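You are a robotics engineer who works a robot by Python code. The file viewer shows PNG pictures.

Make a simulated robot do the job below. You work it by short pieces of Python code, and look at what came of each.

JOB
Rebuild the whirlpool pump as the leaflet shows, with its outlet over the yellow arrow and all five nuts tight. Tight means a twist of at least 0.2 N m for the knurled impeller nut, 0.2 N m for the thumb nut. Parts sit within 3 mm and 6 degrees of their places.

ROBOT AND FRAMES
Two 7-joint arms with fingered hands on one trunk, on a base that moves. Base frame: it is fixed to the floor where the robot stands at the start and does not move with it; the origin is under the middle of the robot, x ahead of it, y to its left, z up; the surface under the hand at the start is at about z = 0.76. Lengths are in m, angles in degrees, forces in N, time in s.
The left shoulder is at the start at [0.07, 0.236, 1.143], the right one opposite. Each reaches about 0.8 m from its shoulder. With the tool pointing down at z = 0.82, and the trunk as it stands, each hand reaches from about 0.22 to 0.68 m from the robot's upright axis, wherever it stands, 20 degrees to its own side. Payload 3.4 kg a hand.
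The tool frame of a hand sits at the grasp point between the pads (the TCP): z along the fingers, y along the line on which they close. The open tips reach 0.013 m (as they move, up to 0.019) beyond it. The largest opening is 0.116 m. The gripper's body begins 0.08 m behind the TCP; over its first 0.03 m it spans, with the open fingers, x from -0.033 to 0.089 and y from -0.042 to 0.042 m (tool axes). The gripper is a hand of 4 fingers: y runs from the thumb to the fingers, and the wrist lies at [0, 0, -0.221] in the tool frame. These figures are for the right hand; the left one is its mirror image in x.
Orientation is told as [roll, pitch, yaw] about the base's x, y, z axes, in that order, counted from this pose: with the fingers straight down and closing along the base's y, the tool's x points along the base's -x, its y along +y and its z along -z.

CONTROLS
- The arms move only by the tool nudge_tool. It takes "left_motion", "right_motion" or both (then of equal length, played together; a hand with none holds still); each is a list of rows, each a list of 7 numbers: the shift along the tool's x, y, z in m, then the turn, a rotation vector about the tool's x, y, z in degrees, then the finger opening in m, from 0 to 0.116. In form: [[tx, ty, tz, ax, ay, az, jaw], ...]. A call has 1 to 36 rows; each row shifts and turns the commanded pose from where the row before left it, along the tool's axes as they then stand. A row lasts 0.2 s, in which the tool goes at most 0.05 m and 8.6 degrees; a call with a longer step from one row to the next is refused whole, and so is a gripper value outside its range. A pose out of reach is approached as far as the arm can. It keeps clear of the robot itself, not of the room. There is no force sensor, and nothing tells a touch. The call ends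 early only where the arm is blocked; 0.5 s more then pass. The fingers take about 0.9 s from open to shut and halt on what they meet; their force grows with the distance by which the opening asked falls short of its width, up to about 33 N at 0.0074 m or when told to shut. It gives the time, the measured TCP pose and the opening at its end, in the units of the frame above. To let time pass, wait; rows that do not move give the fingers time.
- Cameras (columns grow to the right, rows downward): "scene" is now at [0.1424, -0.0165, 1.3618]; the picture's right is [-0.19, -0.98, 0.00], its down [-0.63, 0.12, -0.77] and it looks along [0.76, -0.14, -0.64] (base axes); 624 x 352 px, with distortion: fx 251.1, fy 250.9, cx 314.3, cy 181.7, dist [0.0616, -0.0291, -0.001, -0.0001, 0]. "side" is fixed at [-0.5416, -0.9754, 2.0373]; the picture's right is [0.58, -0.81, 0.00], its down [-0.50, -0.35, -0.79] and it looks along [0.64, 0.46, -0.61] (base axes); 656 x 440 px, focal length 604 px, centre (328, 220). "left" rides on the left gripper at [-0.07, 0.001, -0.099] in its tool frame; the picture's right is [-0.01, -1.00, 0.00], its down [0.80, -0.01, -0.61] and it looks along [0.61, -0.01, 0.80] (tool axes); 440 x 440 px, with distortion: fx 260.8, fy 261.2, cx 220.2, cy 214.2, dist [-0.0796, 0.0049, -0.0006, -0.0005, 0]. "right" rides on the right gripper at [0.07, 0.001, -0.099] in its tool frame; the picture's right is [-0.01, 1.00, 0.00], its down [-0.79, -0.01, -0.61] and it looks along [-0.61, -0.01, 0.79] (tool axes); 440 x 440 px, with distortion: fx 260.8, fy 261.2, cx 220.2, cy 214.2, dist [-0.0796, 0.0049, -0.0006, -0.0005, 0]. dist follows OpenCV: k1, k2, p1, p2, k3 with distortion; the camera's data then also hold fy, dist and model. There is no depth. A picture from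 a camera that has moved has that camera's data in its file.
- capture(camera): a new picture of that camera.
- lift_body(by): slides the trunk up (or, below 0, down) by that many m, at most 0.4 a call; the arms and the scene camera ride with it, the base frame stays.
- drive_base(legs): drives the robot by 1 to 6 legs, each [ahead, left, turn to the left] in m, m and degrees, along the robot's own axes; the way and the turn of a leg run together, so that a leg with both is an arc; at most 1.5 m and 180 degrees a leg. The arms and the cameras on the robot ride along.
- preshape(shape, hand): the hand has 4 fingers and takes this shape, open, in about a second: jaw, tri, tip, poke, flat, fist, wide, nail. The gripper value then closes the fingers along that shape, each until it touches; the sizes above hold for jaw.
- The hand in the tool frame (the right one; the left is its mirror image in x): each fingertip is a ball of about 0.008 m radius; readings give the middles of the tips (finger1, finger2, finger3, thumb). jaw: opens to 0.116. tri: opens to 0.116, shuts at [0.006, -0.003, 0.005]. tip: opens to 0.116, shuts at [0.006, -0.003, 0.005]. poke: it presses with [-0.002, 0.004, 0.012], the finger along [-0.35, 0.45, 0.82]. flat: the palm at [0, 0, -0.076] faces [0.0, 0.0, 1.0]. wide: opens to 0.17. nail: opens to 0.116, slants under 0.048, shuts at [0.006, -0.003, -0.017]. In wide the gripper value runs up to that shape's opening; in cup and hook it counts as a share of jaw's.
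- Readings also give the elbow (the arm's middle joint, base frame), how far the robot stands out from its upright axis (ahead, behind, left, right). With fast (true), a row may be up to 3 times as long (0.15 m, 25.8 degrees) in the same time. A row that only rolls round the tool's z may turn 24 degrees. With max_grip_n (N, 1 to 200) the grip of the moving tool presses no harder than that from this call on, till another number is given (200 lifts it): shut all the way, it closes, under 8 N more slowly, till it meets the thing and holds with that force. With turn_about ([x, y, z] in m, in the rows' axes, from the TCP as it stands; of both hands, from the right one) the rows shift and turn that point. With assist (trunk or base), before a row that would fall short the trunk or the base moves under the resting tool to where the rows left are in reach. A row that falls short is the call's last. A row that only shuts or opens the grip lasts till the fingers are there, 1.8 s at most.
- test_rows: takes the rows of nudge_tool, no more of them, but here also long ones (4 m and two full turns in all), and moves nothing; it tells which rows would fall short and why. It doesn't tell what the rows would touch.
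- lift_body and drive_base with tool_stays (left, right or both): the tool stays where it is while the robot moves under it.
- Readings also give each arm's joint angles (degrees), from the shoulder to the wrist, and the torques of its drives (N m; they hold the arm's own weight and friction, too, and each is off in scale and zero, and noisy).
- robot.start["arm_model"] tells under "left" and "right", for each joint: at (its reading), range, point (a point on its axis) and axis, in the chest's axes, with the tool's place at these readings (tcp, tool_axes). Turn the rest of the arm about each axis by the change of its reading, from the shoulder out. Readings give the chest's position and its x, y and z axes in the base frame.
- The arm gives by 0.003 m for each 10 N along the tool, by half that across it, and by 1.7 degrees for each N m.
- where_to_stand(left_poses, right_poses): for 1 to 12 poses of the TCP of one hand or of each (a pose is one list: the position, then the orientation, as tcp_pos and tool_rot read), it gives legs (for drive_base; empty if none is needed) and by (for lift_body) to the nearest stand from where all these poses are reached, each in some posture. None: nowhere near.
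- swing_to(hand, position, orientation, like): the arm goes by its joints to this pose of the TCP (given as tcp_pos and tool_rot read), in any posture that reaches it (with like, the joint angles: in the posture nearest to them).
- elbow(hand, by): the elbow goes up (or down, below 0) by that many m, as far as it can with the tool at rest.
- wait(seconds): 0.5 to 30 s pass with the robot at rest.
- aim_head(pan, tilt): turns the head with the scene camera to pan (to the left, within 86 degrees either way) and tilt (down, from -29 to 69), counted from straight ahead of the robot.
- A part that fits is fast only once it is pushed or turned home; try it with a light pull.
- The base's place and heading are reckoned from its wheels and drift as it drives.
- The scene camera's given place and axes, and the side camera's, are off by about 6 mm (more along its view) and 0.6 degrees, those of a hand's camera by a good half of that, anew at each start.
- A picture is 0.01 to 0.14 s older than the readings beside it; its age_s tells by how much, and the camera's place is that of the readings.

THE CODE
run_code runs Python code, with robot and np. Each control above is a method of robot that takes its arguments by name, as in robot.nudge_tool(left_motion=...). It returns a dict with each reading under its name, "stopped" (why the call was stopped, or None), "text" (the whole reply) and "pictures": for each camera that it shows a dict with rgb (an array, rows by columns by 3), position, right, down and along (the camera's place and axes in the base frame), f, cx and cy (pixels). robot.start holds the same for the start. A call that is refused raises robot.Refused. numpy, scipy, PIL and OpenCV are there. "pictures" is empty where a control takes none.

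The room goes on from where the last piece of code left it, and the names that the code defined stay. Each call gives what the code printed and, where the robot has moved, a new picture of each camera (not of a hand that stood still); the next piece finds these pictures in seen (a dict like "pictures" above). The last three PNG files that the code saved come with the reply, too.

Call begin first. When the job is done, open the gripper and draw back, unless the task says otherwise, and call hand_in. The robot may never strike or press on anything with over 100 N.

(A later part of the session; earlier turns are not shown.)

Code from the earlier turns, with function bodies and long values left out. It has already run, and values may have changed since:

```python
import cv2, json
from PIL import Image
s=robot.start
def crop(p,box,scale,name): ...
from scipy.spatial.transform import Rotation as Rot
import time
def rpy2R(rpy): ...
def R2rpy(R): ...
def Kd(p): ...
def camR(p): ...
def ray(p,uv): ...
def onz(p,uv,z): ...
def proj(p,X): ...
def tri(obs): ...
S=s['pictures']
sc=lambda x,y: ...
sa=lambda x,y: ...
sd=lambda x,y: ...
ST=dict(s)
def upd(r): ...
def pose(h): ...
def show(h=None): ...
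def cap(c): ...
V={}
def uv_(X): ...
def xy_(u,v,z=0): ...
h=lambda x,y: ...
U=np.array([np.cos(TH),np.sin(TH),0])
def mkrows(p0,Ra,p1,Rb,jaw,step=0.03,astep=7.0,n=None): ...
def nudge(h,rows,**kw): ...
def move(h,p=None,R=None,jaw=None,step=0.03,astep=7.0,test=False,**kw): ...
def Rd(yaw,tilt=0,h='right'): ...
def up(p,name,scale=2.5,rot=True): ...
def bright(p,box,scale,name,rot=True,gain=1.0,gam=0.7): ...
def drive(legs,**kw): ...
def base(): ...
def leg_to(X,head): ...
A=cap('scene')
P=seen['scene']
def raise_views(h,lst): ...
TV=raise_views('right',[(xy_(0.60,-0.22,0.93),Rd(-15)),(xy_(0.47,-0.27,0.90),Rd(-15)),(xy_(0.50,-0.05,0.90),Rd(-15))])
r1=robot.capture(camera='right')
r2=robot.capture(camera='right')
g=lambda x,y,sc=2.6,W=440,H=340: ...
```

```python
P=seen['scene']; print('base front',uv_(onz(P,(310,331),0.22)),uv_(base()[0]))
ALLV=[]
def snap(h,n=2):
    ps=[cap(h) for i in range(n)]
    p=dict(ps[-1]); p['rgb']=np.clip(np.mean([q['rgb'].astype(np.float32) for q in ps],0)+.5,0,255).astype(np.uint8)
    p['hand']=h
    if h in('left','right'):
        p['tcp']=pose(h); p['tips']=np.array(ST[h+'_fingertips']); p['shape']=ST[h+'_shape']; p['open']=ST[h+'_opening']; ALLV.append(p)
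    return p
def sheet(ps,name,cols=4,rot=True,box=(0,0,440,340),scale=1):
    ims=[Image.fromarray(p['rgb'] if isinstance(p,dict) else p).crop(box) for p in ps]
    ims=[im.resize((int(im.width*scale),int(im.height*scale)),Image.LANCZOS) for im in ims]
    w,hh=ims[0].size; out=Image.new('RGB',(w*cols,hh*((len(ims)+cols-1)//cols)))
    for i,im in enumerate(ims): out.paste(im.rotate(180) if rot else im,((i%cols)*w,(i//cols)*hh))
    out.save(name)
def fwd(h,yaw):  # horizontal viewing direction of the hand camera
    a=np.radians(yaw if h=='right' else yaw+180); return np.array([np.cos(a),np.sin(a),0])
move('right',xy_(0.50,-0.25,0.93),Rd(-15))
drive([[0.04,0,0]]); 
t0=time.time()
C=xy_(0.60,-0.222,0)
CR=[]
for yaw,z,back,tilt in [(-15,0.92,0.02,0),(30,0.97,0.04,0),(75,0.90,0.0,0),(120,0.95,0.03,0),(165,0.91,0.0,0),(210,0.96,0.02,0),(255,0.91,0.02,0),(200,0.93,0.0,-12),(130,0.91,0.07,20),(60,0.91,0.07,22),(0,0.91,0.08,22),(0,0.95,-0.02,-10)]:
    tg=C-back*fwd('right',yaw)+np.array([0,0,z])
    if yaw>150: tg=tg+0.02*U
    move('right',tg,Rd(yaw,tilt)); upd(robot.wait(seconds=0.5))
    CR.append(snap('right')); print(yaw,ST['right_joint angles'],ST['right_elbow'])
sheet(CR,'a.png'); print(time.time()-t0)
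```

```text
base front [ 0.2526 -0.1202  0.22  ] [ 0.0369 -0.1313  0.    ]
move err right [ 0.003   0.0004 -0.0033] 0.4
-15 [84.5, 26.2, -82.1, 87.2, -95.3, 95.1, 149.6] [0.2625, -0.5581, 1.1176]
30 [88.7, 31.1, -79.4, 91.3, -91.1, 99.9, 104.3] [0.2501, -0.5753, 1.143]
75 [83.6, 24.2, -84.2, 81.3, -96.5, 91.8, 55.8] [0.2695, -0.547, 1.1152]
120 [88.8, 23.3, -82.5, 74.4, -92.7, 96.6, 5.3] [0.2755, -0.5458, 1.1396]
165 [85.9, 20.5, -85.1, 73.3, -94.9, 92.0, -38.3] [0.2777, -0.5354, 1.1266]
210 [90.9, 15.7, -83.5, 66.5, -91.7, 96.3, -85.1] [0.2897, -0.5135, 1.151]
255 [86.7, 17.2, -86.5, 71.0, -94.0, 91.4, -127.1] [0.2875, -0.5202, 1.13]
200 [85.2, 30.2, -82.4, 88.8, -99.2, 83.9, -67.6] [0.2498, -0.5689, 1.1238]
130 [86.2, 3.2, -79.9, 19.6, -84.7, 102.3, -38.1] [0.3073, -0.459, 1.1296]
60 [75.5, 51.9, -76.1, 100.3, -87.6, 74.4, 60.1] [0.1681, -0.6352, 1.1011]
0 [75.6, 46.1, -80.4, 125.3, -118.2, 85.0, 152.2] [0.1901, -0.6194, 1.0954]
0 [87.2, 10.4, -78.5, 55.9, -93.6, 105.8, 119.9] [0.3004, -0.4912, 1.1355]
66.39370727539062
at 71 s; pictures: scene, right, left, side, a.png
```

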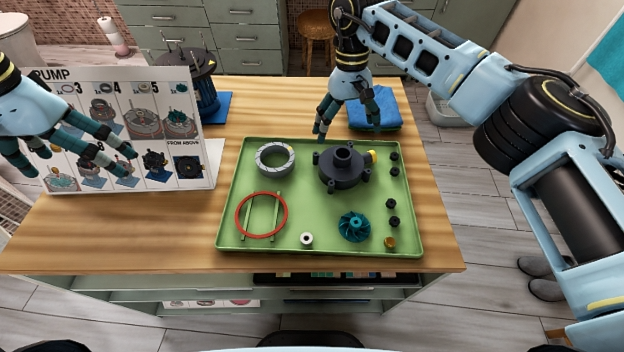

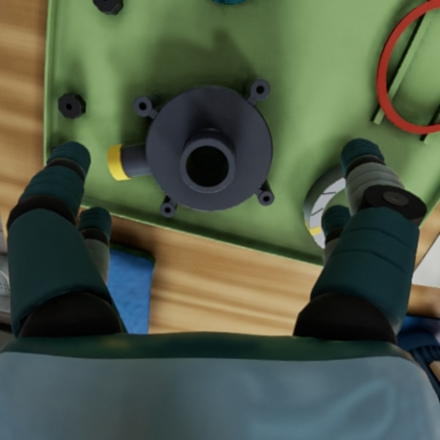

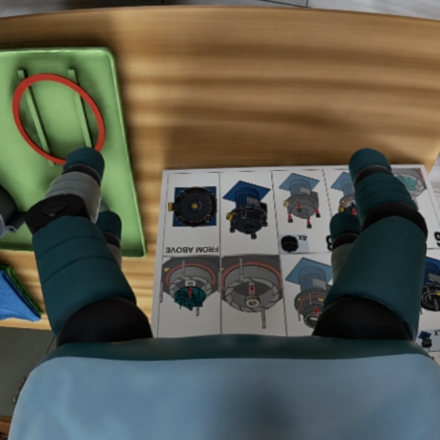

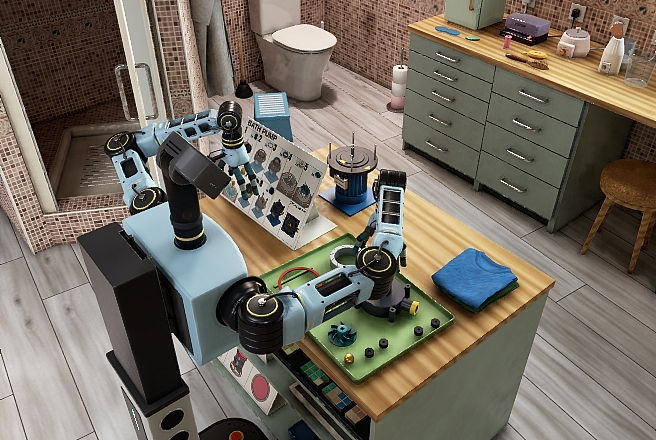

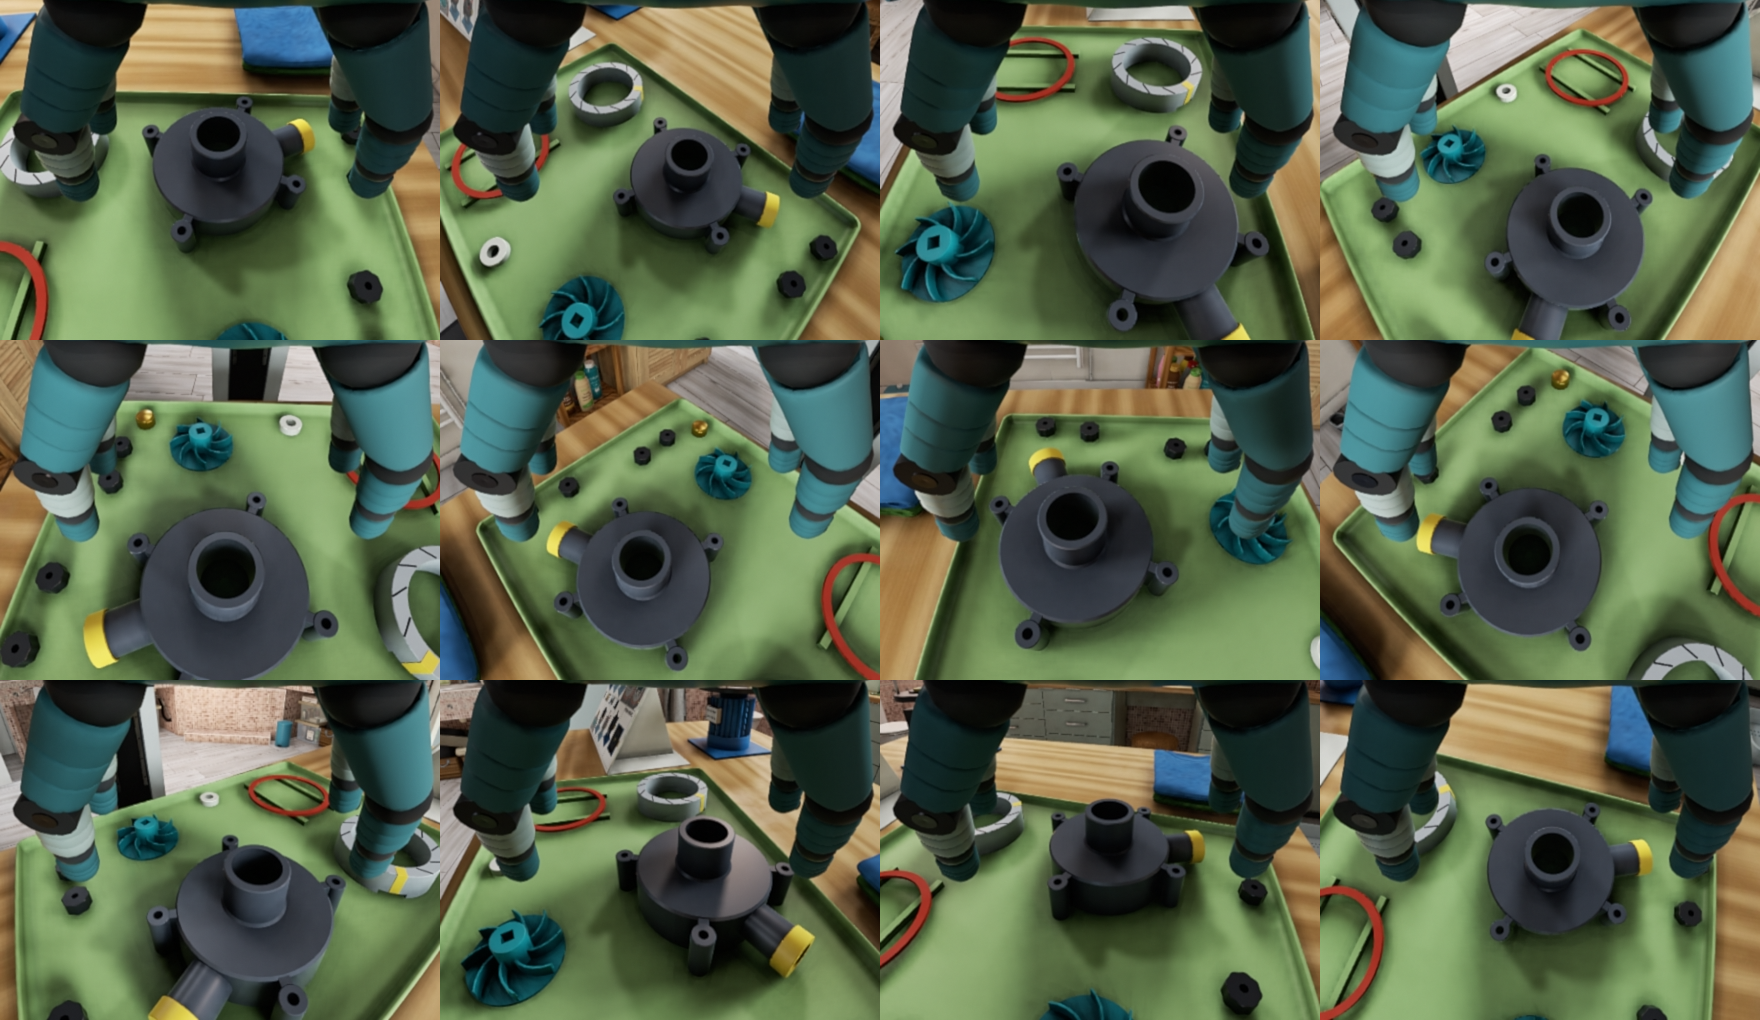

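```python
move('right',xy_(0.47,-0.42,1.0),Rd(20))
move('left',xy_(0.48,0.05,1.0),Rd(165,0,'left'))
C=xy_(0.57,-0.08,0)
CL=[]
for yaw,z,back,tilt in [(165,0.93,0.0,0),(120,0.97,0.02,0),(75,0.91,0.0,0),(30,0.95,0.03,0),(-15,0.91,0.0,0),(-60,0.96,0.0,0),(-100,0.92,0.0,0),(-20,0.93,0.04,-12),(60,0.92,0.03,12),(110,0.91,0.05,22),(150,0.91,0.07,22),(160,0.95,0.0,-10)]:
    tg=C-back*fwd('left',yaw)+np.array([0,0,z])
    move('left',tg,Rd(yaw,tilt,'left')); upd(robot.wait(seconds=0.5))
    CL.append(snap('left')); print(yaw,ST['left_joint angles'],ST['left_elbow'])
sheet(CL,'a.png')
```

```text
move err left [ 0.0012  0.0027 -0.002 ] 0.3
165 [97.1, 24.2, -97.8, 88.4, -83.5, 85.1, 154.6] [0.4439, 0.0731, 1.1718]
move err left [-0.0014 -0.0022  0.0022] 0.2
120 [101.2, 27.6, -95.1, 93.3, -80.3, 89.3, 111.0] [0.4395, 0.0859, 1.1906]
75 [93.8, 23.9, -97.0, 88.1, -86.4, 84.6, 64.5] [0.4437, 0.07, 1.1594]
30 [96.2, 25.3, -93.3, 84.4, -84.5, 89.9, 14.7] [0.4428, 0.077, 1.1688]
move err left [ 0.0014 -0.0002 -0.0027] 0.2
-15 [91.6, 24.2, -94.5, 88.1, -88.5, 86.1, -25.5] [0.4448, 0.0702, 1.1523]
-60 [96.2, 24.1, -91.2, 88.1, -84.6, 91.2, -70.3] [0.4453, 0.0718, 1.1727]
-100 [91.5, 24.3, -93.0, 88.7, -88.7, 87.7, -109.7] [0.4446, 0.0717, 1.1542]
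-20 [93.1, 25.1, -93.5, 90.4, -97.6, 81.9, -28.3] [0.4456, 0.073, 1.1612]
60 [86.5, 34.4, -87.1, 89.8, -84.2, 82.8, 40.8] [0.4382, 0.1187, 1.1353]
110 [86.6, 51.7, -90.9, 116.7, -97.5, 66.0, 101.7] [0.4106, 0.197, 1.1298]
move err left [0.0021 0.0028 0.0009] 0.4
150 [86.0, 42.8, -91.5, 128.3, -116.4, 81.8, 163.3] [0.4268, 0.1568, 1.1236]
move err left [-0.0047 -0.0023 -0.0029] 0.2
160 [89.4, 18.5, -84.7, 76.3, -83.8, 100.7, 144.7] [0.4463, 0.0428, 1.144]
at 106 s; pictures: scene, right, left, side, a.png
```

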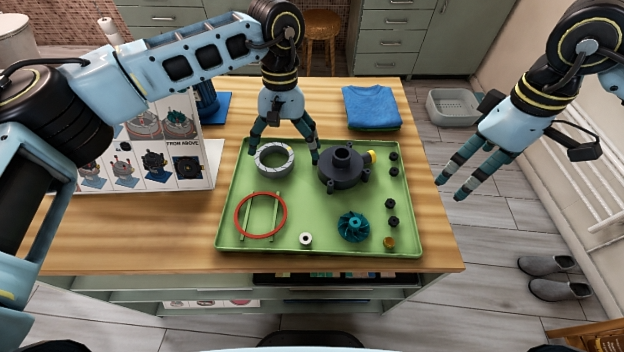

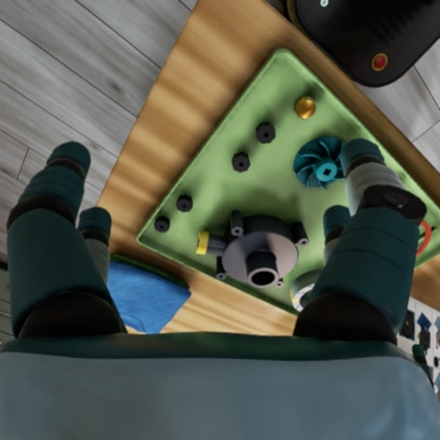

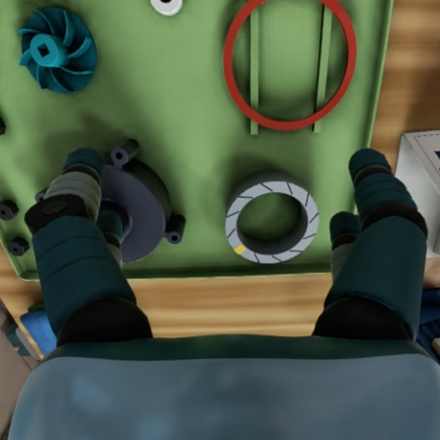

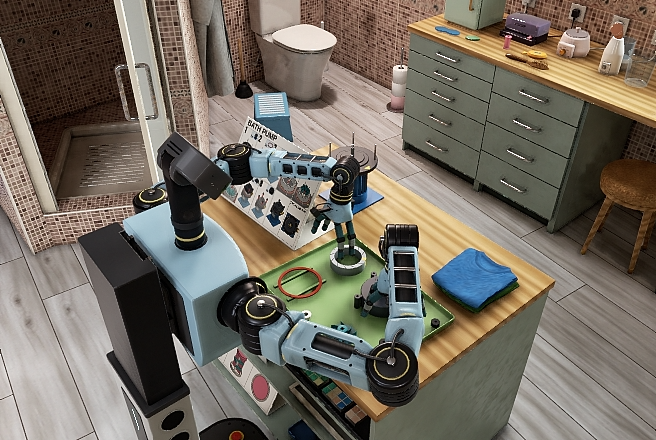

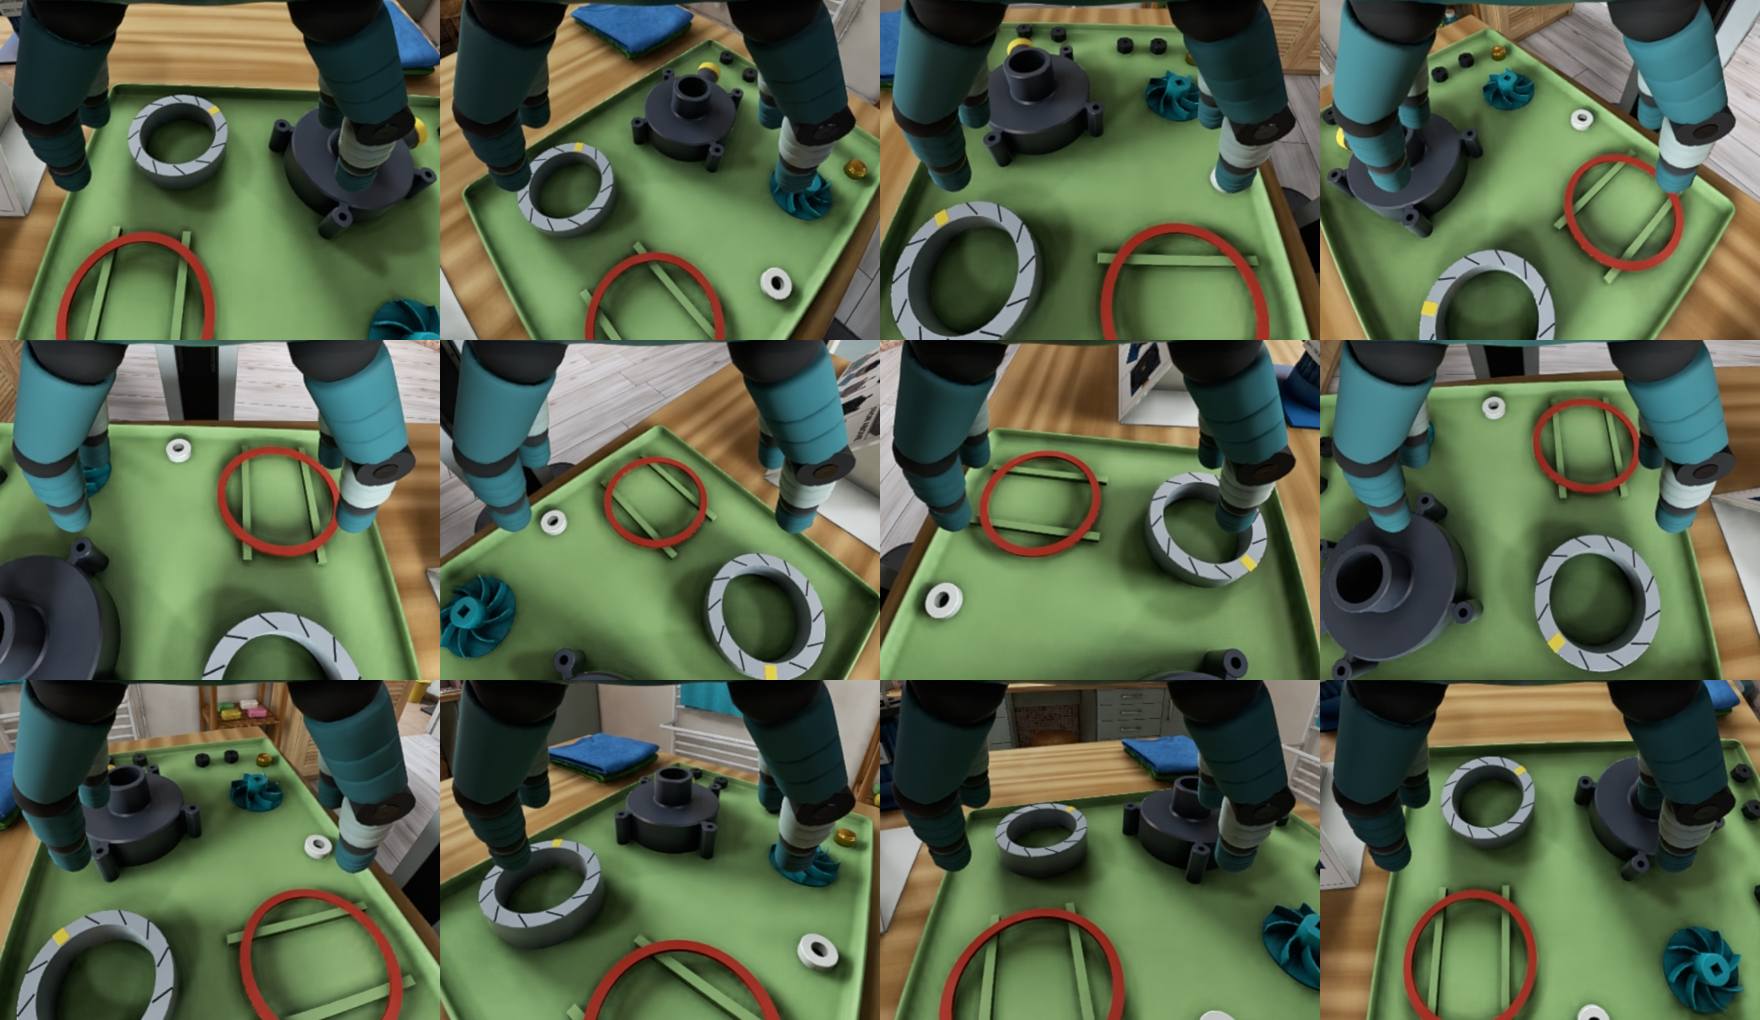

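```python
lib=r'''
from scipy.optimize import least_squares
from scipy.ndimage import map_coordinates, gaussian_filter
CAL={'left':np.zeros(6),'right':np.zeros(6),'scene':np.zeros(6),'side':np.zeros(6)}
def cor(p,cal=None):
    if p.get('cor'): return p
    c=CAL[p['hand']] if cal is None else cal
    R=camR(p); q=dict(p); R2=R@Rot.from_rotvec(c[3:]).as_matrix()
    q['position']=np.array(p['position'])+R@c[:3]; q['right'],q['down'],q['along']=R2.T; q['cor']=True
    return q
def fproj(p,X):
    R=np.array([p['right'],p['down'],p['along']]).T
    Xc=(X-p['position'])@R; z=np.maximum(Xc[:,2],1e-4)
    x=Xc[:,0]/z;y=Xc[:,1]/z;r2=np.minimum(x*x+y*y,4)
    k1,k2,p1,p2,k3=p.get('dist',np.zeros(5))
    s=1+k1*r2+k2*r2*r2
    return np.c_[p['f']*(x*s+2*p1*x*y+p2*(r2+2*x*x))+p['cx'],p.get('fy',p['f'])*(y*s+p1*(r2+2*y*y)+2*p2*x*y)+p['cy']]
def polymask(polys):
    m=np.zeros((440,440),np.uint8)
    for pl in polys: cv2.fillPoly(m,[np.array(pl,np.int32)],1)
    return m>0
OPENMASK={'right':polymask([[(50,145),(72,136),(96,150),(92,203),(116,208),(116,290),(130,330),(0,335),(2,210),(30,180)],[(336,148),(360,133),(385,145),(432,198),(425,340),(288,335),(318,260),(318,205),(342,198)],[(0,330),(440,330),(440,440),(0,440)]]),
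 'left':polymask([[(60,155),(85,143),(109,152),(107,205),(127,212),(129,270),(156,335),(50,340),(20,210)],[(344,150),(368,143),(390,152),(433,218),(425,340),(308,335),(326,270),(326,210),(351,205)],[(0,332),(440,332),(440,440),(0,440)]])}
CH={'lum':lambda a:a.mean(2),'blue':lambda a:a[...,2],'red':lambda a:a[...,0]-a[...,1],'green':lambda a:a[...,1]-(a[...,0]+a[...,2])/2,'yel':lambda a:(a[...,0]+a[...,1])/2-a[...,2],'teal':lambda a:a[...,2]-a[...,0],'G':lambda a:a[...,1],'R':lambda a:a[...,0]}
def chan(p,c):
    d=p.setdefault('_ch',{})
    if c not in d:
        a=p['rgb'].astype(np.float32)
        d[c]=gaussian_filter(a,(0.7,0.7,0)) if c=='rgb' else gaussian_filter(CH[c](a),0.7)
    return d[c]
def pmask(p):
    if 'mask' in p: return p['mask']
    if p['hand'] in OPENMASK and p.get('shape')=='jaw' and p.get('open',0)>0.11: return OPENMASK[p['hand']]
    return np.zeros(p['rgb'].shape[:2],bool)
def find_edges(p,uv,n,ch,pol,search,thr):
    ts=np.arange(-search,search+.01,0.25)
    pts=uv[:,None,:]+ts[None,:,None]*n[:,None,:]
    def samp(im,q): return map_coordinates(im,[q[...,1],q[...,0]],order=1,mode='nearest')
    im=chan(p,ch); d=n[:,None,:]*0.75
    if ch=='rgb': gr=np.sqrt(sum((samp(im[...,k],pts+d)-samp(im[...,k],pts-d))**2 for k in range(3))/3)/1.5
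    else:
        gr=(samp(im,pts+d)-samp(im,pts-d))/1.5
        gr=np.abs(gr) if pol==0 else gr*pol
    k=(gr*np.exp(-0.5*(ts/(1.5*search))**2)).argmax(1); i=np.arange(len(uv))
    ok=(k>0)&(k<len(ts)-1)&(gr[i,k]>thr)
    w=np.clip(gr-0.6*gr[i,k][:,None],0,None)*(np.abs(ts[None]-ts[k][:,None])<=1.5)
    t=(w*ts).sum(1)/np.maximum(w.sum(1),1e-9)
    q=uv+t[:,None]*n; H,W=p['rgb'].shape[:2]
    ok&=(q[:,0]>3)&(q[:,0]<W-4)&(q[:,1]>3)&(q[:,1]<H-4)
    qi=np.clip(np.round(q).astype(int),0,[W-1,H-1]); ok&=~pmask(p)[qi[:,1],qi[:,0]]
    return q,ok
class Circ:
    # fn(P,view)->(centre,radius[,R]); side: None all, 'far'/'near' = wall normal facing away from / toward the camera; pol: sign of gradient outward
    def __init__(s,fn,ch='lum',pol=0,side=None,thr=4,n=72,w=1.0,vis=None,name='',mar=0.15): s.__dict__.update(locals())
    def pts(s,P,p,th,dr=0):
        o=s.fn(P,p); c,r=o[0],o[1]; e=np.c_[np.cos(th),np.sin(th),0*th]
        if len(o)>2: e=e@o[2].T
        return c+(r+dr)*e,e
    def sample(s,P,p):
        th=np.linspace(0,2*np.pi,s.n,endpoint=False); X,e=s.pts(P,p,th)
        v=p['position']-X; vh=v.copy(); 
        f=(v*e).sum(1)/np.linalg.norm(v,axis=1)
        m=(X-p['position'])@p['along']>0.02
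        if s.side=='far': m&=f<-s.mar*0.3
        if s.side=='near': m&=f>s.mar*0.3
        if s.vis is not None: m&=s.vis(P,p,X)
        th=th[m]
        if len(th)==0: return th,None,None
        uv=fproj(p,s.pts(P,p,th)[0]); t=fproj(p,s.pts(P,p,th+1e-3)[0])-uv; o=fproj(p,s.pts(P,p,th,1e-4)[0])-uv
        n=np.c_[t[:,1],-t[:,0]]; n/=np.linalg.norm(n,axis=1)[:,None]+1e-12; n*=np.sign((n*o).sum(1))[:,None]
        return th,uv,n
class Seg(Circ):
    # fn(P,view)->(A,B,out): straight edge, out = 3D outward direction
    def pts(s,P,p,th,dr=0):
        A,B,o=s.fn(P,p); f=0.1+0.8*th/(2*np.pi)
        return A+(B-A)*f[:,None]+dr*o, np.tile(o,(len(th),1))
def fit(views,curves,P,free,searches=(5,3,2,2),calfree=(),verbose=True,prior=None,fs=0.3):
    P=dict(P); cal={h:CAL[h].copy() for h in CAL}
    for p in views: p.setdefault('_ch',{})
    def unpack(x):
        Q=dict(P); Q.update(zip(free,x)); c=dict(cal)
        for j,h in enumerate(calfree): c[h]=x[len(free)+6*j:len(free)+6*j+6]
        return Q,c
    x=np.array([P[k] for k in free]+[v for h in calfree for v in cal[h]],float)
    for se in searches:
        Q,c=unpack(x); obs=[]
        for i,p0 in enumerate(views):
            p=cor(p0,c[p0['hand']])
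            for cu in curves:
                th,uv,n=cu.sample(Q,p)
                if len(th)==0: continue
                q,ok=find_edges(p,uv,n,cu.ch,cu.pol,se,cu.thr)
                if ok.sum()>=2: obs.append((i,cu,th[ok],q[ok],n[ok]))
        vs=[cor(p0,c[p0['hand']]) for p0 in views]
        def res(x,split=False):
            Q,c=unpack(x); ps=[cor(p0,c[p0['hand']]) for p0 in views] if calfree else vs
            r=[cu.w*((fproj(ps[i],cu.pts(Q,ps[i],th)[0])-q)*n).sum(1) for i,cu,th,q,n in obs]
            if split: return r
            if prior: r.append(np.array([(Q[k]-m)/sg*fs for k,(m,sg) in prior.items()]))
            return np.concatenate(r)
        sol=least_squares(res,x,loss='cauchy',f_scale=max(fs,se/6) if se>2 else fs,x_scale='jac',max_nfev=25); x=sol.x
    Q,c=unpack(x); r=res(x,True)
    fit.obs=obs; fit.r=r; fit.cal=c
    try: fit.sd=dict(zip(free,np.sqrt(np.diag(np.linalg.inv(sol.jac.T@sol.jac)))*0.3))
    except Exception: fit.sd={}
    if verbose:
        a=np.concatenate(r); print('n',len(a),'med',np.round(np.median(np.abs(a)),3),'per view',[round(float(np.median(np.abs(np.concatenate([rr for o,rr in zip(obs,r) if o[0]==i] or [[9]])))),2) for i in range(len(views))])
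        print({k:round(float(Q[k]),4) for k in free})
    return Q
def overlay(p0,curves,P,box=(0,0,440,340),scale=3,extra=None,gam=0.75,rot=True):
    p=cor(p0); rgb=((p['rgb']/255.)**gam*255).astype(np.uint8)
    im=np.array(Image.fromarray(rgb).crop(box).resize((int((box[2]-box[0])*scale),int((box[3]-box[1])*scale)),Image.BICUBIC))
    T=lambda uv:((uv+.5-np.array(box[:2]))*scale-.5)
    for cu in curves:
        th,uv,n=cu.sample(P,p)
        if len(th):
            for q in T(uv):
                if np.abs(q).max()<1e4: cv2.circle(im,(int(q[0]*16),int(q[1]*16)),16,(255,0,255),-1,cv2.LINE_AA,4)
    if extra is not None:
        for q in T(fproj(p,np.array(extra,float).reshape(-1,3))):
            if np.abs(q).max()<1e4: cv2.circle(im,(int(q[0]*16),int(q[1]*16)),20,(0,255,255),-1,cv2.LINE_AA,4)
    return im[::-1,::-1] if rot else im
def tile(ims,name,cols=2):
    hh=max(i.shape[0] for i in ims);w=max(i.shape[1] for i in ims); rows=(len(ims)+cols-1)//cols
    out=np.zeros((rows*hh,cols*w,3),np.uint8)
    for k,i in enumerate(ims): out[(k//cols)*hh:(k//cols)*hh+i.shape[0],(k%cols)*w:(k%cols)*w+i.shape[1]]=i
    Image.fromarray(out).save(name)
'''
exec(lib)
# initial values
def sheetuv(x,y): return (440-(x%440)-.5,340-(y%340)-.5)
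print('diff',tri([(CL[0],sheetuv(177,132)),(CL[5],sheetuv(765,615)),(CL[7],sheetuv(1597,603)),(CL[11],sheetuv(1488,795))]))
print('yel',tri([(CL[0],sheetuv(215,111)),(CL[5],sheetuv(771,672)),(CL[7],sheetuv(1556,642)),(CL[11],sheetuv(1521,770))]))
print('seal',tri([(CL[1],sheetuv(777,283)),(CL[3],sheetuv(1583,118)),(CL[6],sheetuv(942,599)),(CL[9],sheetuv(819,950))]))
print('oring',tri([(CL[4],sheetuv(280,497)),(CL[5],sheetuv(656,499)),(CL[6],sheetuv(1041,499)),(CL[7],sheetuv(1587,444))]))
print('inlet',tri([(CR[0],sheetuv(218,133)),(CR[2],sheetuv(1167,186)),(CR[4],sheetuv(226,567)),(CR[6],sheetuv(1071,517))]))
print('hA',tri([(CR[0],sheetuv(182,231)),(CR[2],sheetuv(1067,174)),(CR[4],sheetuv(256,499)),(CR[6],sheetuv(1166,572))]))
```

```text
diff (array([ 0.6403, -0.2049,  0.787 ]), [[-5.6, -1.7], [-5.6, 1.1], [-5.7, 2.8], [-2.6, -0.5]])
yel (array([ 0.6549, -0.2505,  0.7965]), [[-3.6, -0.2], [-3.1, -0.8], [-5.8, 2.2], [-1.6, -0.7]])
seal (array([ 0.3923, -0.2331,  0.7756]), [[-1.2, 1.7], [-2.3, -0.0], [-5.2, -0.6], [-3.1, 0.3]])
oring (array([ 0.478 , -0.1436,  0.7686]), [[-0.9, 1.4], [-0.9, -1.3], [-1.3, -2.8], [-1.2, 2.4]])
inlet (array([ 0.5635, -0.3782,  0.8342]), [[1.2, -0.5], [3.5, 1.6], [3.0, -0.7], [2.9, 0.8]])
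hA (array([ 0.5009, -0.3302,  0.7956]), [[1.0, -1.0], [1.9, 2.4], [2.4, -0.6], [2.9, 0.2]])
at 106 s; pictures: none, as the robot has not moved
```

```python
def C3(P,k,z=None): return np.array([P[k+'x'],P[k+'y'],P[z or k+'z']])
def hole(P,i):
    a=P['ca']+i*np.pi/2; return np.array([P['cx']+P['cR']*np.cos(a),P['cy']+P['cR']*np.sin(a),P['chz']])
P0=dict(dx=0.6403,dy=-0.2049,dz=0.790,dro=0.0475,dri=0.034,sx=0.3923,sy=-0.2331,sz=0.772,sro=0.014,sri=0.006,ox=0.478,oy=-0.1436,oz=0.773,oz0=0.769,oro=0.055,ori=0.048,
  cx=0.5635,cy=-0.3782,cz=0.836,cri=0.015,cro=0.021,cR=0.077,ca=np.arctan2(-0.3302+0.3782,0.5009-0.5635),chz=0.798,chr=0.003,cbr=0.008,ctz=0.808,ctr=0.058)
trayC=[Circ(lambda P,p:(C3(P,'d'),P['dro']),'blue',-1,thr=8),Circ(lambda P,p:(C3(P,'d'),P['dri']),'blue',1,thr=8),
 Circ(lambda P,p:(C3(P,'s'),P['sro']),'blue',-1,'far',thr=8,n=36),
 Circ(lambda P,p:(C3(P,'o'),P['oro']),'red',-1,'far',thr=8),Circ(lambda P,p:(C3(P,'o'),P['ori']),'red',1,'near',thr=8),
 Circ(lambda P,p:(C3(P,'o','oz0'),P['oro']),'red',-1,'near',thr=8),Circ(lambda P,p:(C3(P,'o','oz0'),P['ori']),'red',1,'far',thr=8),
 Circ(lambda P,p:(C3(P,'c'),P['cri']),'lum',1,thr=3,n=48)]
holeC=[Circ(lambda P,p,i=i:(hole(P,i),P['chr']),'lum',1,thr=3,n=12,w=0.8) for i in range(4)]
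t0=time.time()
VW=CR+CL
fr=['dx','dy','dz','dro','dri','sx','sy','sz','sro','ox','oy','oz','oz0','oro','ori','cx','cy','cz','cri']
P1=fit(VW,trayC,P0,fr,searches=(9,7,5,3),calfree=('left','right'))
CAL.update(fit.cal); print(CAL,time.time()-t0)
tile([overlay(VW[i],trayC+holeC,P1,scale=2) for i in (2,8,14,19)],'a.png')
```

```text
n 5011 med 0.403 per view [0.34, 0.26, 0.6, 0.26, 0.2, 0.28, 0.68, 0.52, 0.25, 0.72, 0.37, 0.29, 1.02, 0.76, 1.2, 0.2, 0.52, 0.31, 0.73, 0.22, 0.94, 0.29, 0.39, 0.32]
{'dx': 0.6397, 'dy': -0.2055, 'dz': 0.797, 'dro': 0.056, 'dri': 0.0426, 'sx': 0.3863, 'sy': -0.2333, 'sz': 0.7752, 'sro': 0.0149, 'ox': 0.4792, 'oy': -0.1405, 'oz': 0.7777, 'oz0': 0.7744, 'oro': 0.0659, 'ori': 0.0576, 'cx': 0.5627, 'cy': -0.3784, 'cz': 0.8454, 'cri': 0.0188}
{'left': array([-0.0035,  0.0017, -0.0079, -0.0041, -0.0028,  0.0036]), 'right': array([ 0.0032,  0.0042, -0.0048, -0.0073, -0.0046, -0.0015]), 'scene': array([0., 0., 0., 0., 0., 0.]), 'side': array([0., 0., 0., 0., 0., 0.])} 35.53084111213684
at 106 s; pictures: a.png
```

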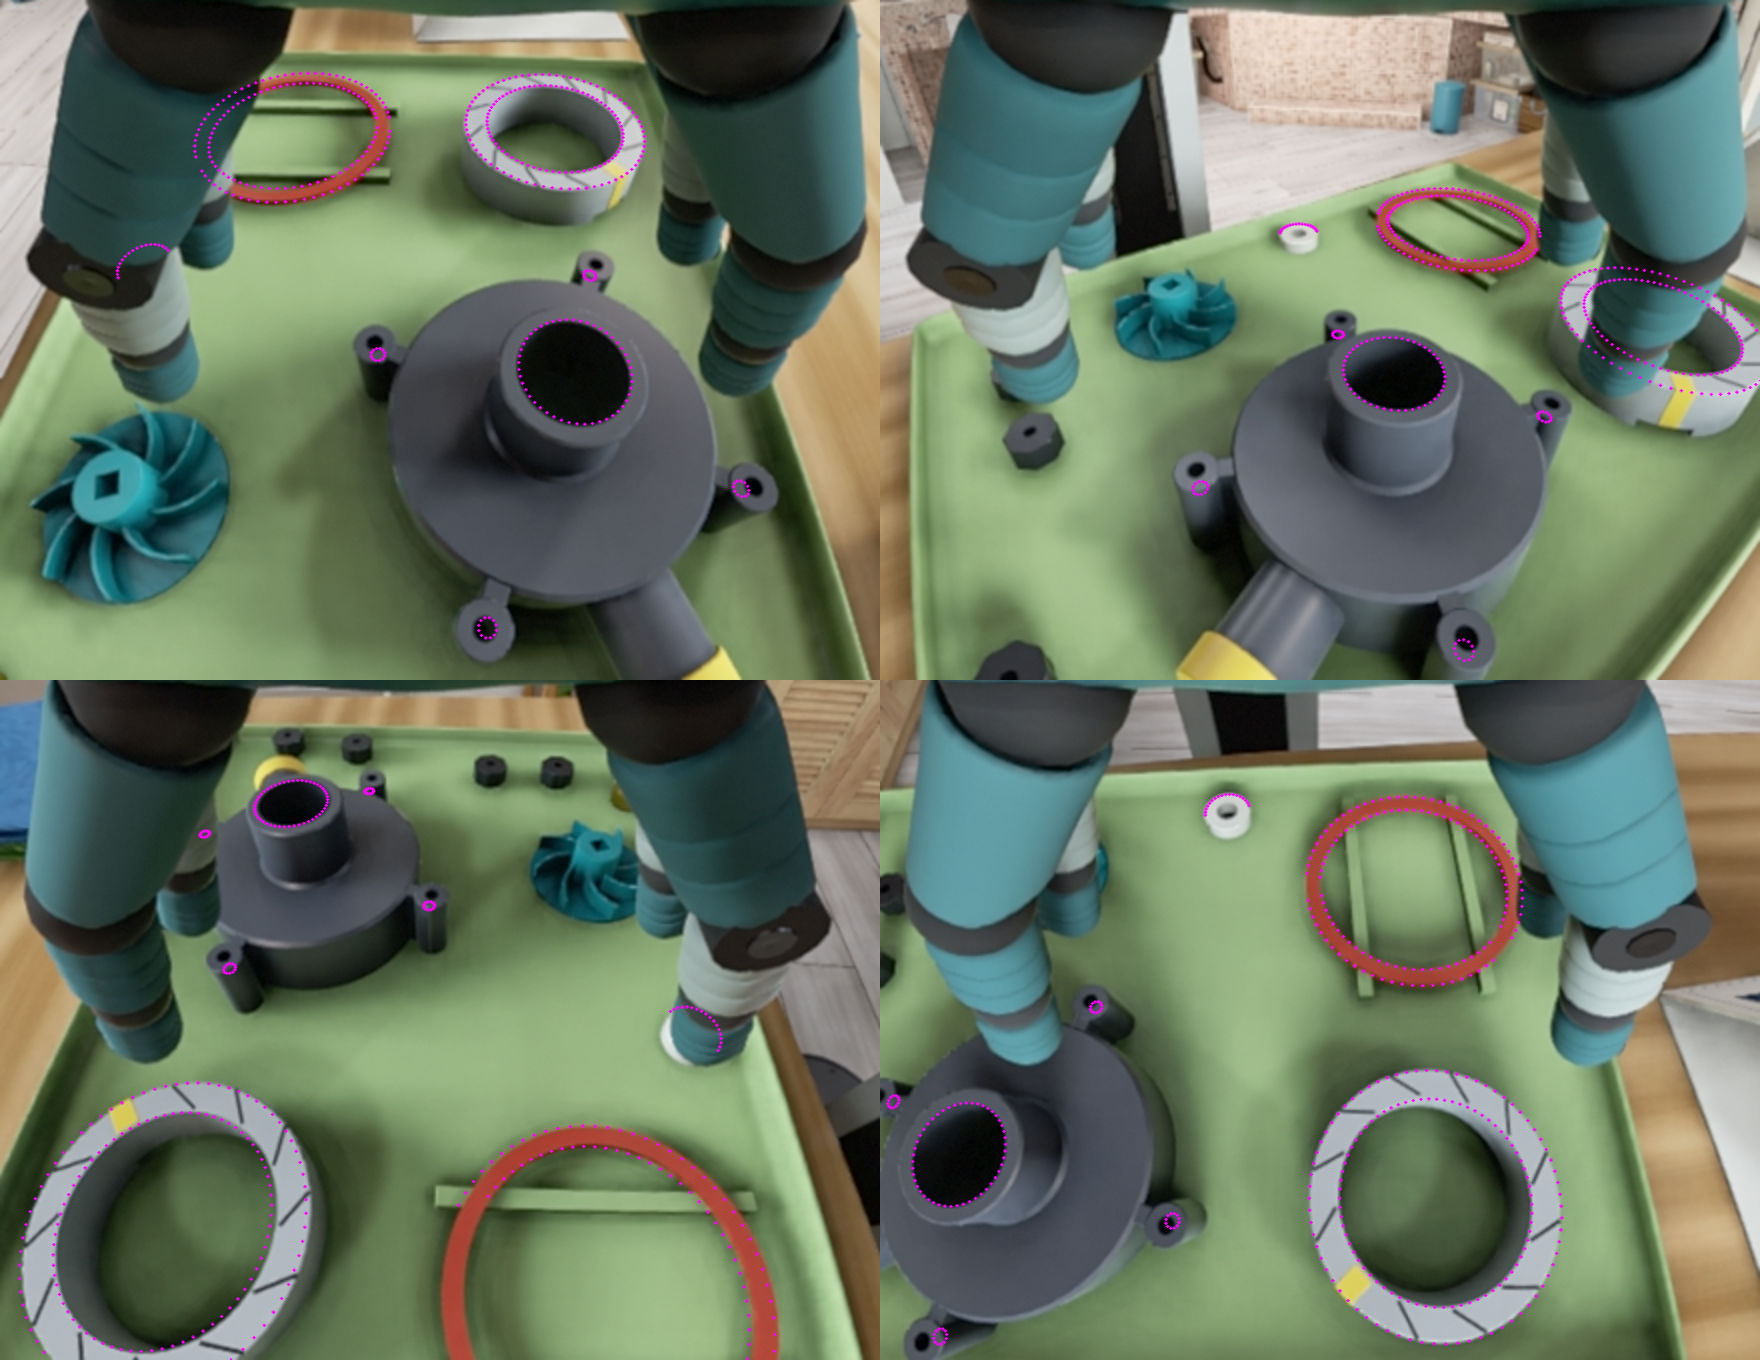

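```python
P1.update(chz=0.8065)
P1=fit(VW,holeC,P1,['chz','cR','ca','chr'],searches=(4,3,2))
fr2=fr+['chz','cR','ca','chr']
P1=fit(VW,trayC+holeC,P1,fr2,searches=(6,4,3,3,2,2),calfree=('left','right'))
CAL.update(fit.cal); print(CAL)
for cu in trayC+holeC:
    a=np.concatenate([r for o,r in zip(fit.obs,fit.r) if o[1] is cu]); print(len(a),round(np.median(a),2),round(np.median(np.abs(a)),2))
tile([overlay(VW[i],trayC+holeC,P1,scale=2) for i in (2,8,14,19)],'a.png')
```

```text
n 899 med 0.282 per view [0.52, 0.29, 0.66, 0.11, 0.09, 0.35, 0.47, 0.19, 0.15, 0.86, 0.21, 0.26, 0.83, 0.39, 0.63, 0.17, 0.83, 0.16, 1.15, 0.08, 0.54, 0.23, 0.3, 0.44]
{'chz': 0.8082, 'cR': 0.0774, 'ca': 2.4729, 'chr': 0.0034}
n 5876 med 0.366 per view [0.42, 0.25, 0.6, 0.21, 0.16, 0.32, 0.48, 0.36, 0.2, 0.71, 0.32, 0.27, 0.96, 0.73, 1.0, 0.16, 0.51, 0.3, 0.72, 0.15, 0.84, 0.25, 0.38, 0.36]
{'dx': 0.6397, 'dy': -0.2056, 'dz': 0.797, 'dro': 0.0559, 'dri': 0.0426, 'sx': 0.3863, 'sy': -0.2333, 'sz': 0.7752, 'sro': 0.0148, 'ox': 0.4793, 'oy': -0.1404, 'oz': 0.7776, 'oz0': 0.7743, 'oro': 0.0659, 'ori': 0.0576, 'cx': 0.5627, 'cy': -0.3784, 'cz': 0.8454, 'cri': 0.0188, 'chz': 0.8082, 'cR': 0.0774, 'ca': 2.4727, 'chr': 0.0034}
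{'left': array([-0.003 ,  0.0018, -0.008 , -0.0036, -0.0045,  0.0035]), 'right': array([ 0.0033,  0.0042, -0.0048, -0.0072, -0.0048, -0.0015]), 'scene': array([0., 0., 0., 0., 0., 0.]), 'side': array([0., 0., 0., 0., 0., 0.])}
1048 -0.01 0.46
972 0.03 0.44
221 0.0 0.2
589 0.01 0.4
378 0.05 0.29
351 -0.05 0.37
600 -0.01 0.46
816 0.04 0.3
272 0.05 0.3
195 -0.01 0.29
176 -0.04 0.24
258 0.05 0.27
at 106 s; pictures: a.png
```

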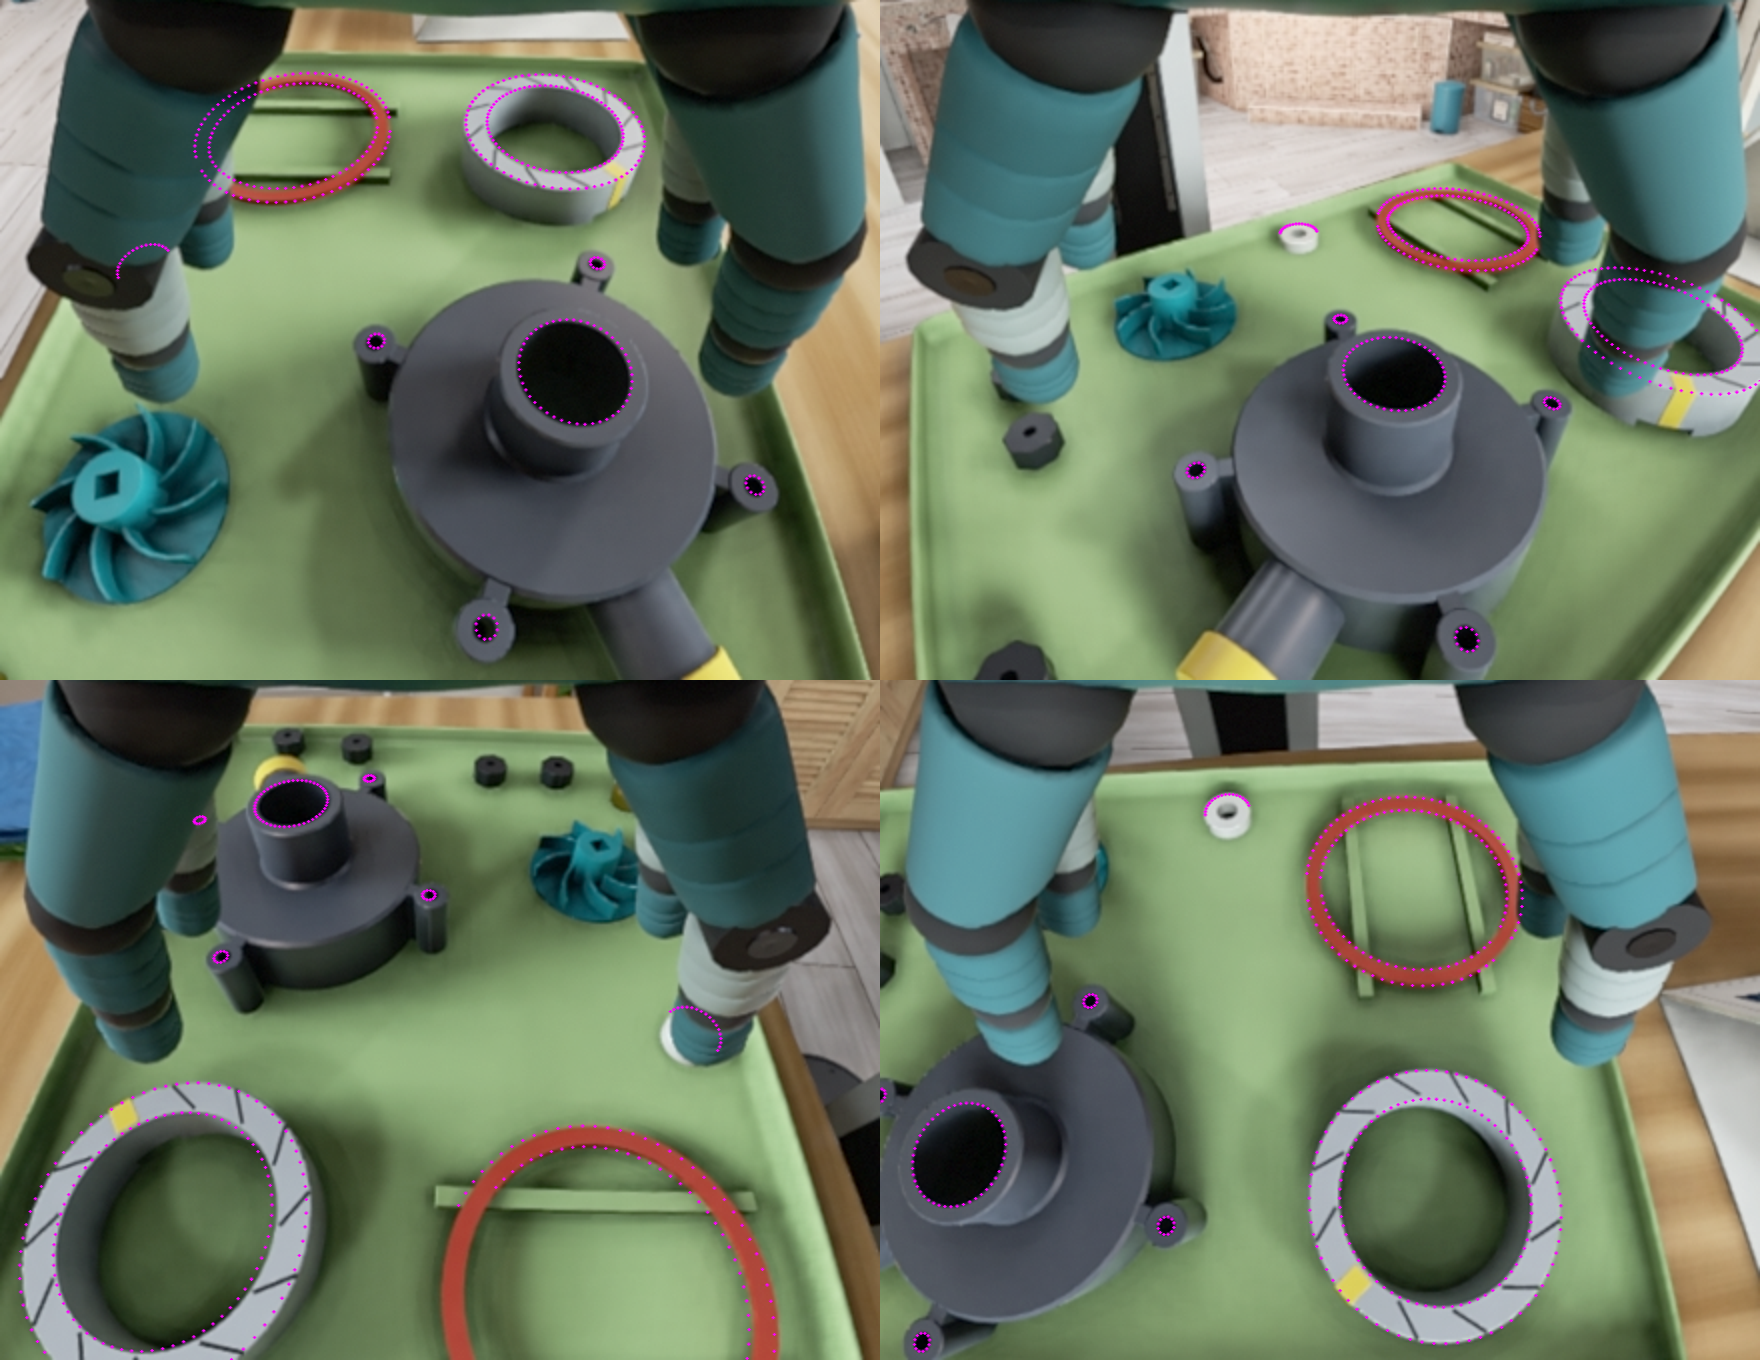

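```python
def fitpose(p0,curves,P,searches=(3,2),sig_t=0.002,sig_r=0.004,fs=0.3):
    base_=cor(p0); p0.setdefault('_ch',{}); base_['_ch']=p0['_ch']
    R=camR(base_); o=base_['position']; piv=o+0.12*base_['along']
    def mk(x):
        q=dict(base_); dR=Rot.from_rotvec(x[3:]).as_matrix()
        q['position']=piv+dR@(o-piv)+x[:3]; q['right'],q['down'],q['along']=(dR@R).T; return q
    x=np.zeros(6)
    for se in searches:
        p=mk(x);obs=[]
        for cu in curves:
            th,uv,n=cu.sample(P,p)
            if len(th)==0: continue
            q,ok=find_edges(p,uv,n,cu.ch,cu.pol,se,cu.thr)
            if ok.sum()>=2: obs.append((cu,th[ok],q[ok],n[ok]))
        def res(x):
            p=mk(x)
            return np.concatenate([cu.w*((fproj(p,cu.pts(P,p,th)[0])-q)*n).sum(1) for cu,th,q,n in obs]+[x[:3]/sig_t*fs,x[3:]/sig_r*fs])
        x=least_squares(res,x,loss='cauchy',f_scale=fs,x_scale=[1e-3]*3+[5e-3]*3).x
    return mk(x),x,np.median(np.abs(res(x)[:-6]))
MOUNT={}
for hnd in('left','right'):
    ps=[p for p in ALLV if p['hand']==hnd]
    ts=np.array([p['tcp'][1].T@(p['position']-p['tcp'][0]) for p in ps]); Rs=Rot.from_matrix([p['tcp'][1].T@camR(p) for p in ps])
    MOUNT[hnd]=(ts.mean(0),Rs.mean().as_matrix()); print(hnd,ts.mean(0),ts.std(0),(Rs*Rs.mean().inv()).as_rotvec(degrees=True).std(0))
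def tcp_from_cam(p):
    t,Rm=MOUNT[p['hand']]; R=camR(p)@Rm.T; return p['position']-R@t,R
DX=[]
for p in VW:
    q,x,m=fitpose(p,trayC+holeC,P1)
    t,R=tcp_from_cam(p); DX.append(x)
    print(p['hand'][0],np.round(x[:3]*1e3,2),np.round(np.degrees(x[3:]),2),round(m,2),'| read-cam',np.round((p['tcp'][0]-t)*1e3,2),np.round(Rot.from_matrix(p['tcp'][1]@R.T).as_rotvec(degrees=True),2))
```

```text
left [-0.0705  0.0003 -0.0992] [0.0011 0.001  0.0007] [0.0564 0.0921 0.072 ]
right [ 0.0699  0.0009 -0.0987] [0.0008 0.0007 0.001 ] [0.1166 0.0531 0.068 ]
r [-1.46 -0.57  1.22] [-0.07 -0.19 -0.16] 0.11 | read-cam [-1.1  -0.43  1.54] [ 0.05 -0.13 -0.1 ]
r [-0.45 -0.15 -0.39] [ 0.1  -0.02 -0.02] 0.14 | read-cam [ 0.76  0.06 -0.43] [0.11 0.11 0.12]
r [0.97 0.42 0.2 ] [ 0.04  0.08 -0.05] 0.13 | read-cam [0.34 0.81 1.29] [-0.01 -0.07 -0.04]
r [-0.11  0.16 -0.16] [-0.05  0.02  0.12] 0.11 | read-cam [-0.51 -0.26  0.58] [-0.09  0.05  0.1 ]
r [-0.06  0.04 -0.24] [ 0.06 -0.04 -0.05] 0.11 | read-cam [ 0.66 -0.95  0.64] [ 0.03 -0.1  -0.  ]
r [-0.77  0.38 -0.15] [-0.06 -0.04 -0.09] 0.09 | read-cam [ 0.37 -0.23  0.54] [-0.09 -0.02  0.02]
r [ 0.55 -0.4  -0.27] [-0.02 -0.03 -0.01] 0.06 | read-cam [ 0.67 -0.33 -0.79] [ 0.04 -0.   -0.03]
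r [ 0.06  0.07 -0.93] [-0.04 -0.04 -0.14] 0.12 | read-cam [ 0.06 -0.19 -0.94] [-0.06 -0.03 -0.04]
r [ 0.35 -0.52  0.38] [0.07 0.1  0.04] 0.12 | read-cam [-0.22 -0.55  0.43] [ 0.2  -0.13 -0.18]
r [ 0.11 -1.54 -1.39] [ 0.11 -0.05 -0.01] 0.22 | read-cam [ 0.07 -1.17 -1.99] [ 0.04 -0.    0.08]
r [ 0.39 -0.26 -0.47] [-0.02 -0.01 -0.09] 0.17 | read-cam [ 0.51 -0.7   0.28] [-0.13  0.01 -0.1 ]
r [ 0.1   0.2  -0.82] [ 0.03 -0.12 -0.03] 0.09 | read-cam [ 1.01 -0.65 -1.73] [0.04 0.   0.02]
l [-0.11 -0.93 -0.18] [-0.16  0.22 -0.14] 0.13 | read-cam [-0.84 -1.26  0.82] [ 0.06  0.06 -0.07]
l [ 1.79 -0.27  0.28] [-0.05  0.14 -0.12] 0.12 | read-cam [ 1.54 -0.98  0.56] [ 0.02  0.05 -0.02]
l [ 2.42 -0.44 -0.44] [-0.05  0.29 -0.13] 0.16 | read-cam [ 1.19 -0.83 -0.67] [-0.04  0.13  0.05]
l [ 0.15 -0.19  0.04] [ 0.06  0.06 -0.09] 0.12 | read-cam [ 1.42 -0.39  0.96] [ 0.05  0.03 -0.05]
l [-0.29  0.74 -0.36] [ 0.07 -0.06  0.02] 0.13 | read-cam [ 1.08 -0.8  -0.44] [0.03 0.2  0.03]
l [-0.42  0.4  -0.78] [-0.12 -0.03  0.04] 0.11 | read-cam [ 1.31 -0.33 -0.13] [-0.15 -0.    0.11]
l [-1.04 -0.03 -1.36] [ 0.   -0.05 -0.06] 0.16 | read-cam [ 0.04 -1.93 -0.45] [ 0.02 -0.05  0.06]
l [-0.21  0.04  0.21] [ 0.01 -0.11 -0.03] 0.1 | read-cam [ 0.53  0.01 -0.04] [-0.04 -0.08 -0.1 ]
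l [-0.66  0.31 -0.32] [-0.    0.16 -0.19] 0.15 | read-cam [-1.31  0.    0.46] [-0.12 -0.03 -0.08]
l [ 0.37 -0.16 -0.28] [-0.01  0.15 -0.12] 0.16 | read-cam [-0.23 -0.92 -0.33] [ 0.09  0.09 -0.02]
l [0.67 0.78 0.38] [-0.12  0.03 -0.12] 0.18 | read-cam [1.46 0.32 1.35] [ 0.03 -0.08 -0.03]
l [ 1.2   0.98 -0.98] [-0.12  0.16 -0.01] 0.11 | read-cam [ 0.81 -0.44 -1.23] [ 0.04 -0.02  0.11]
at 106 s; pictures: none, as the robot has not moved
```

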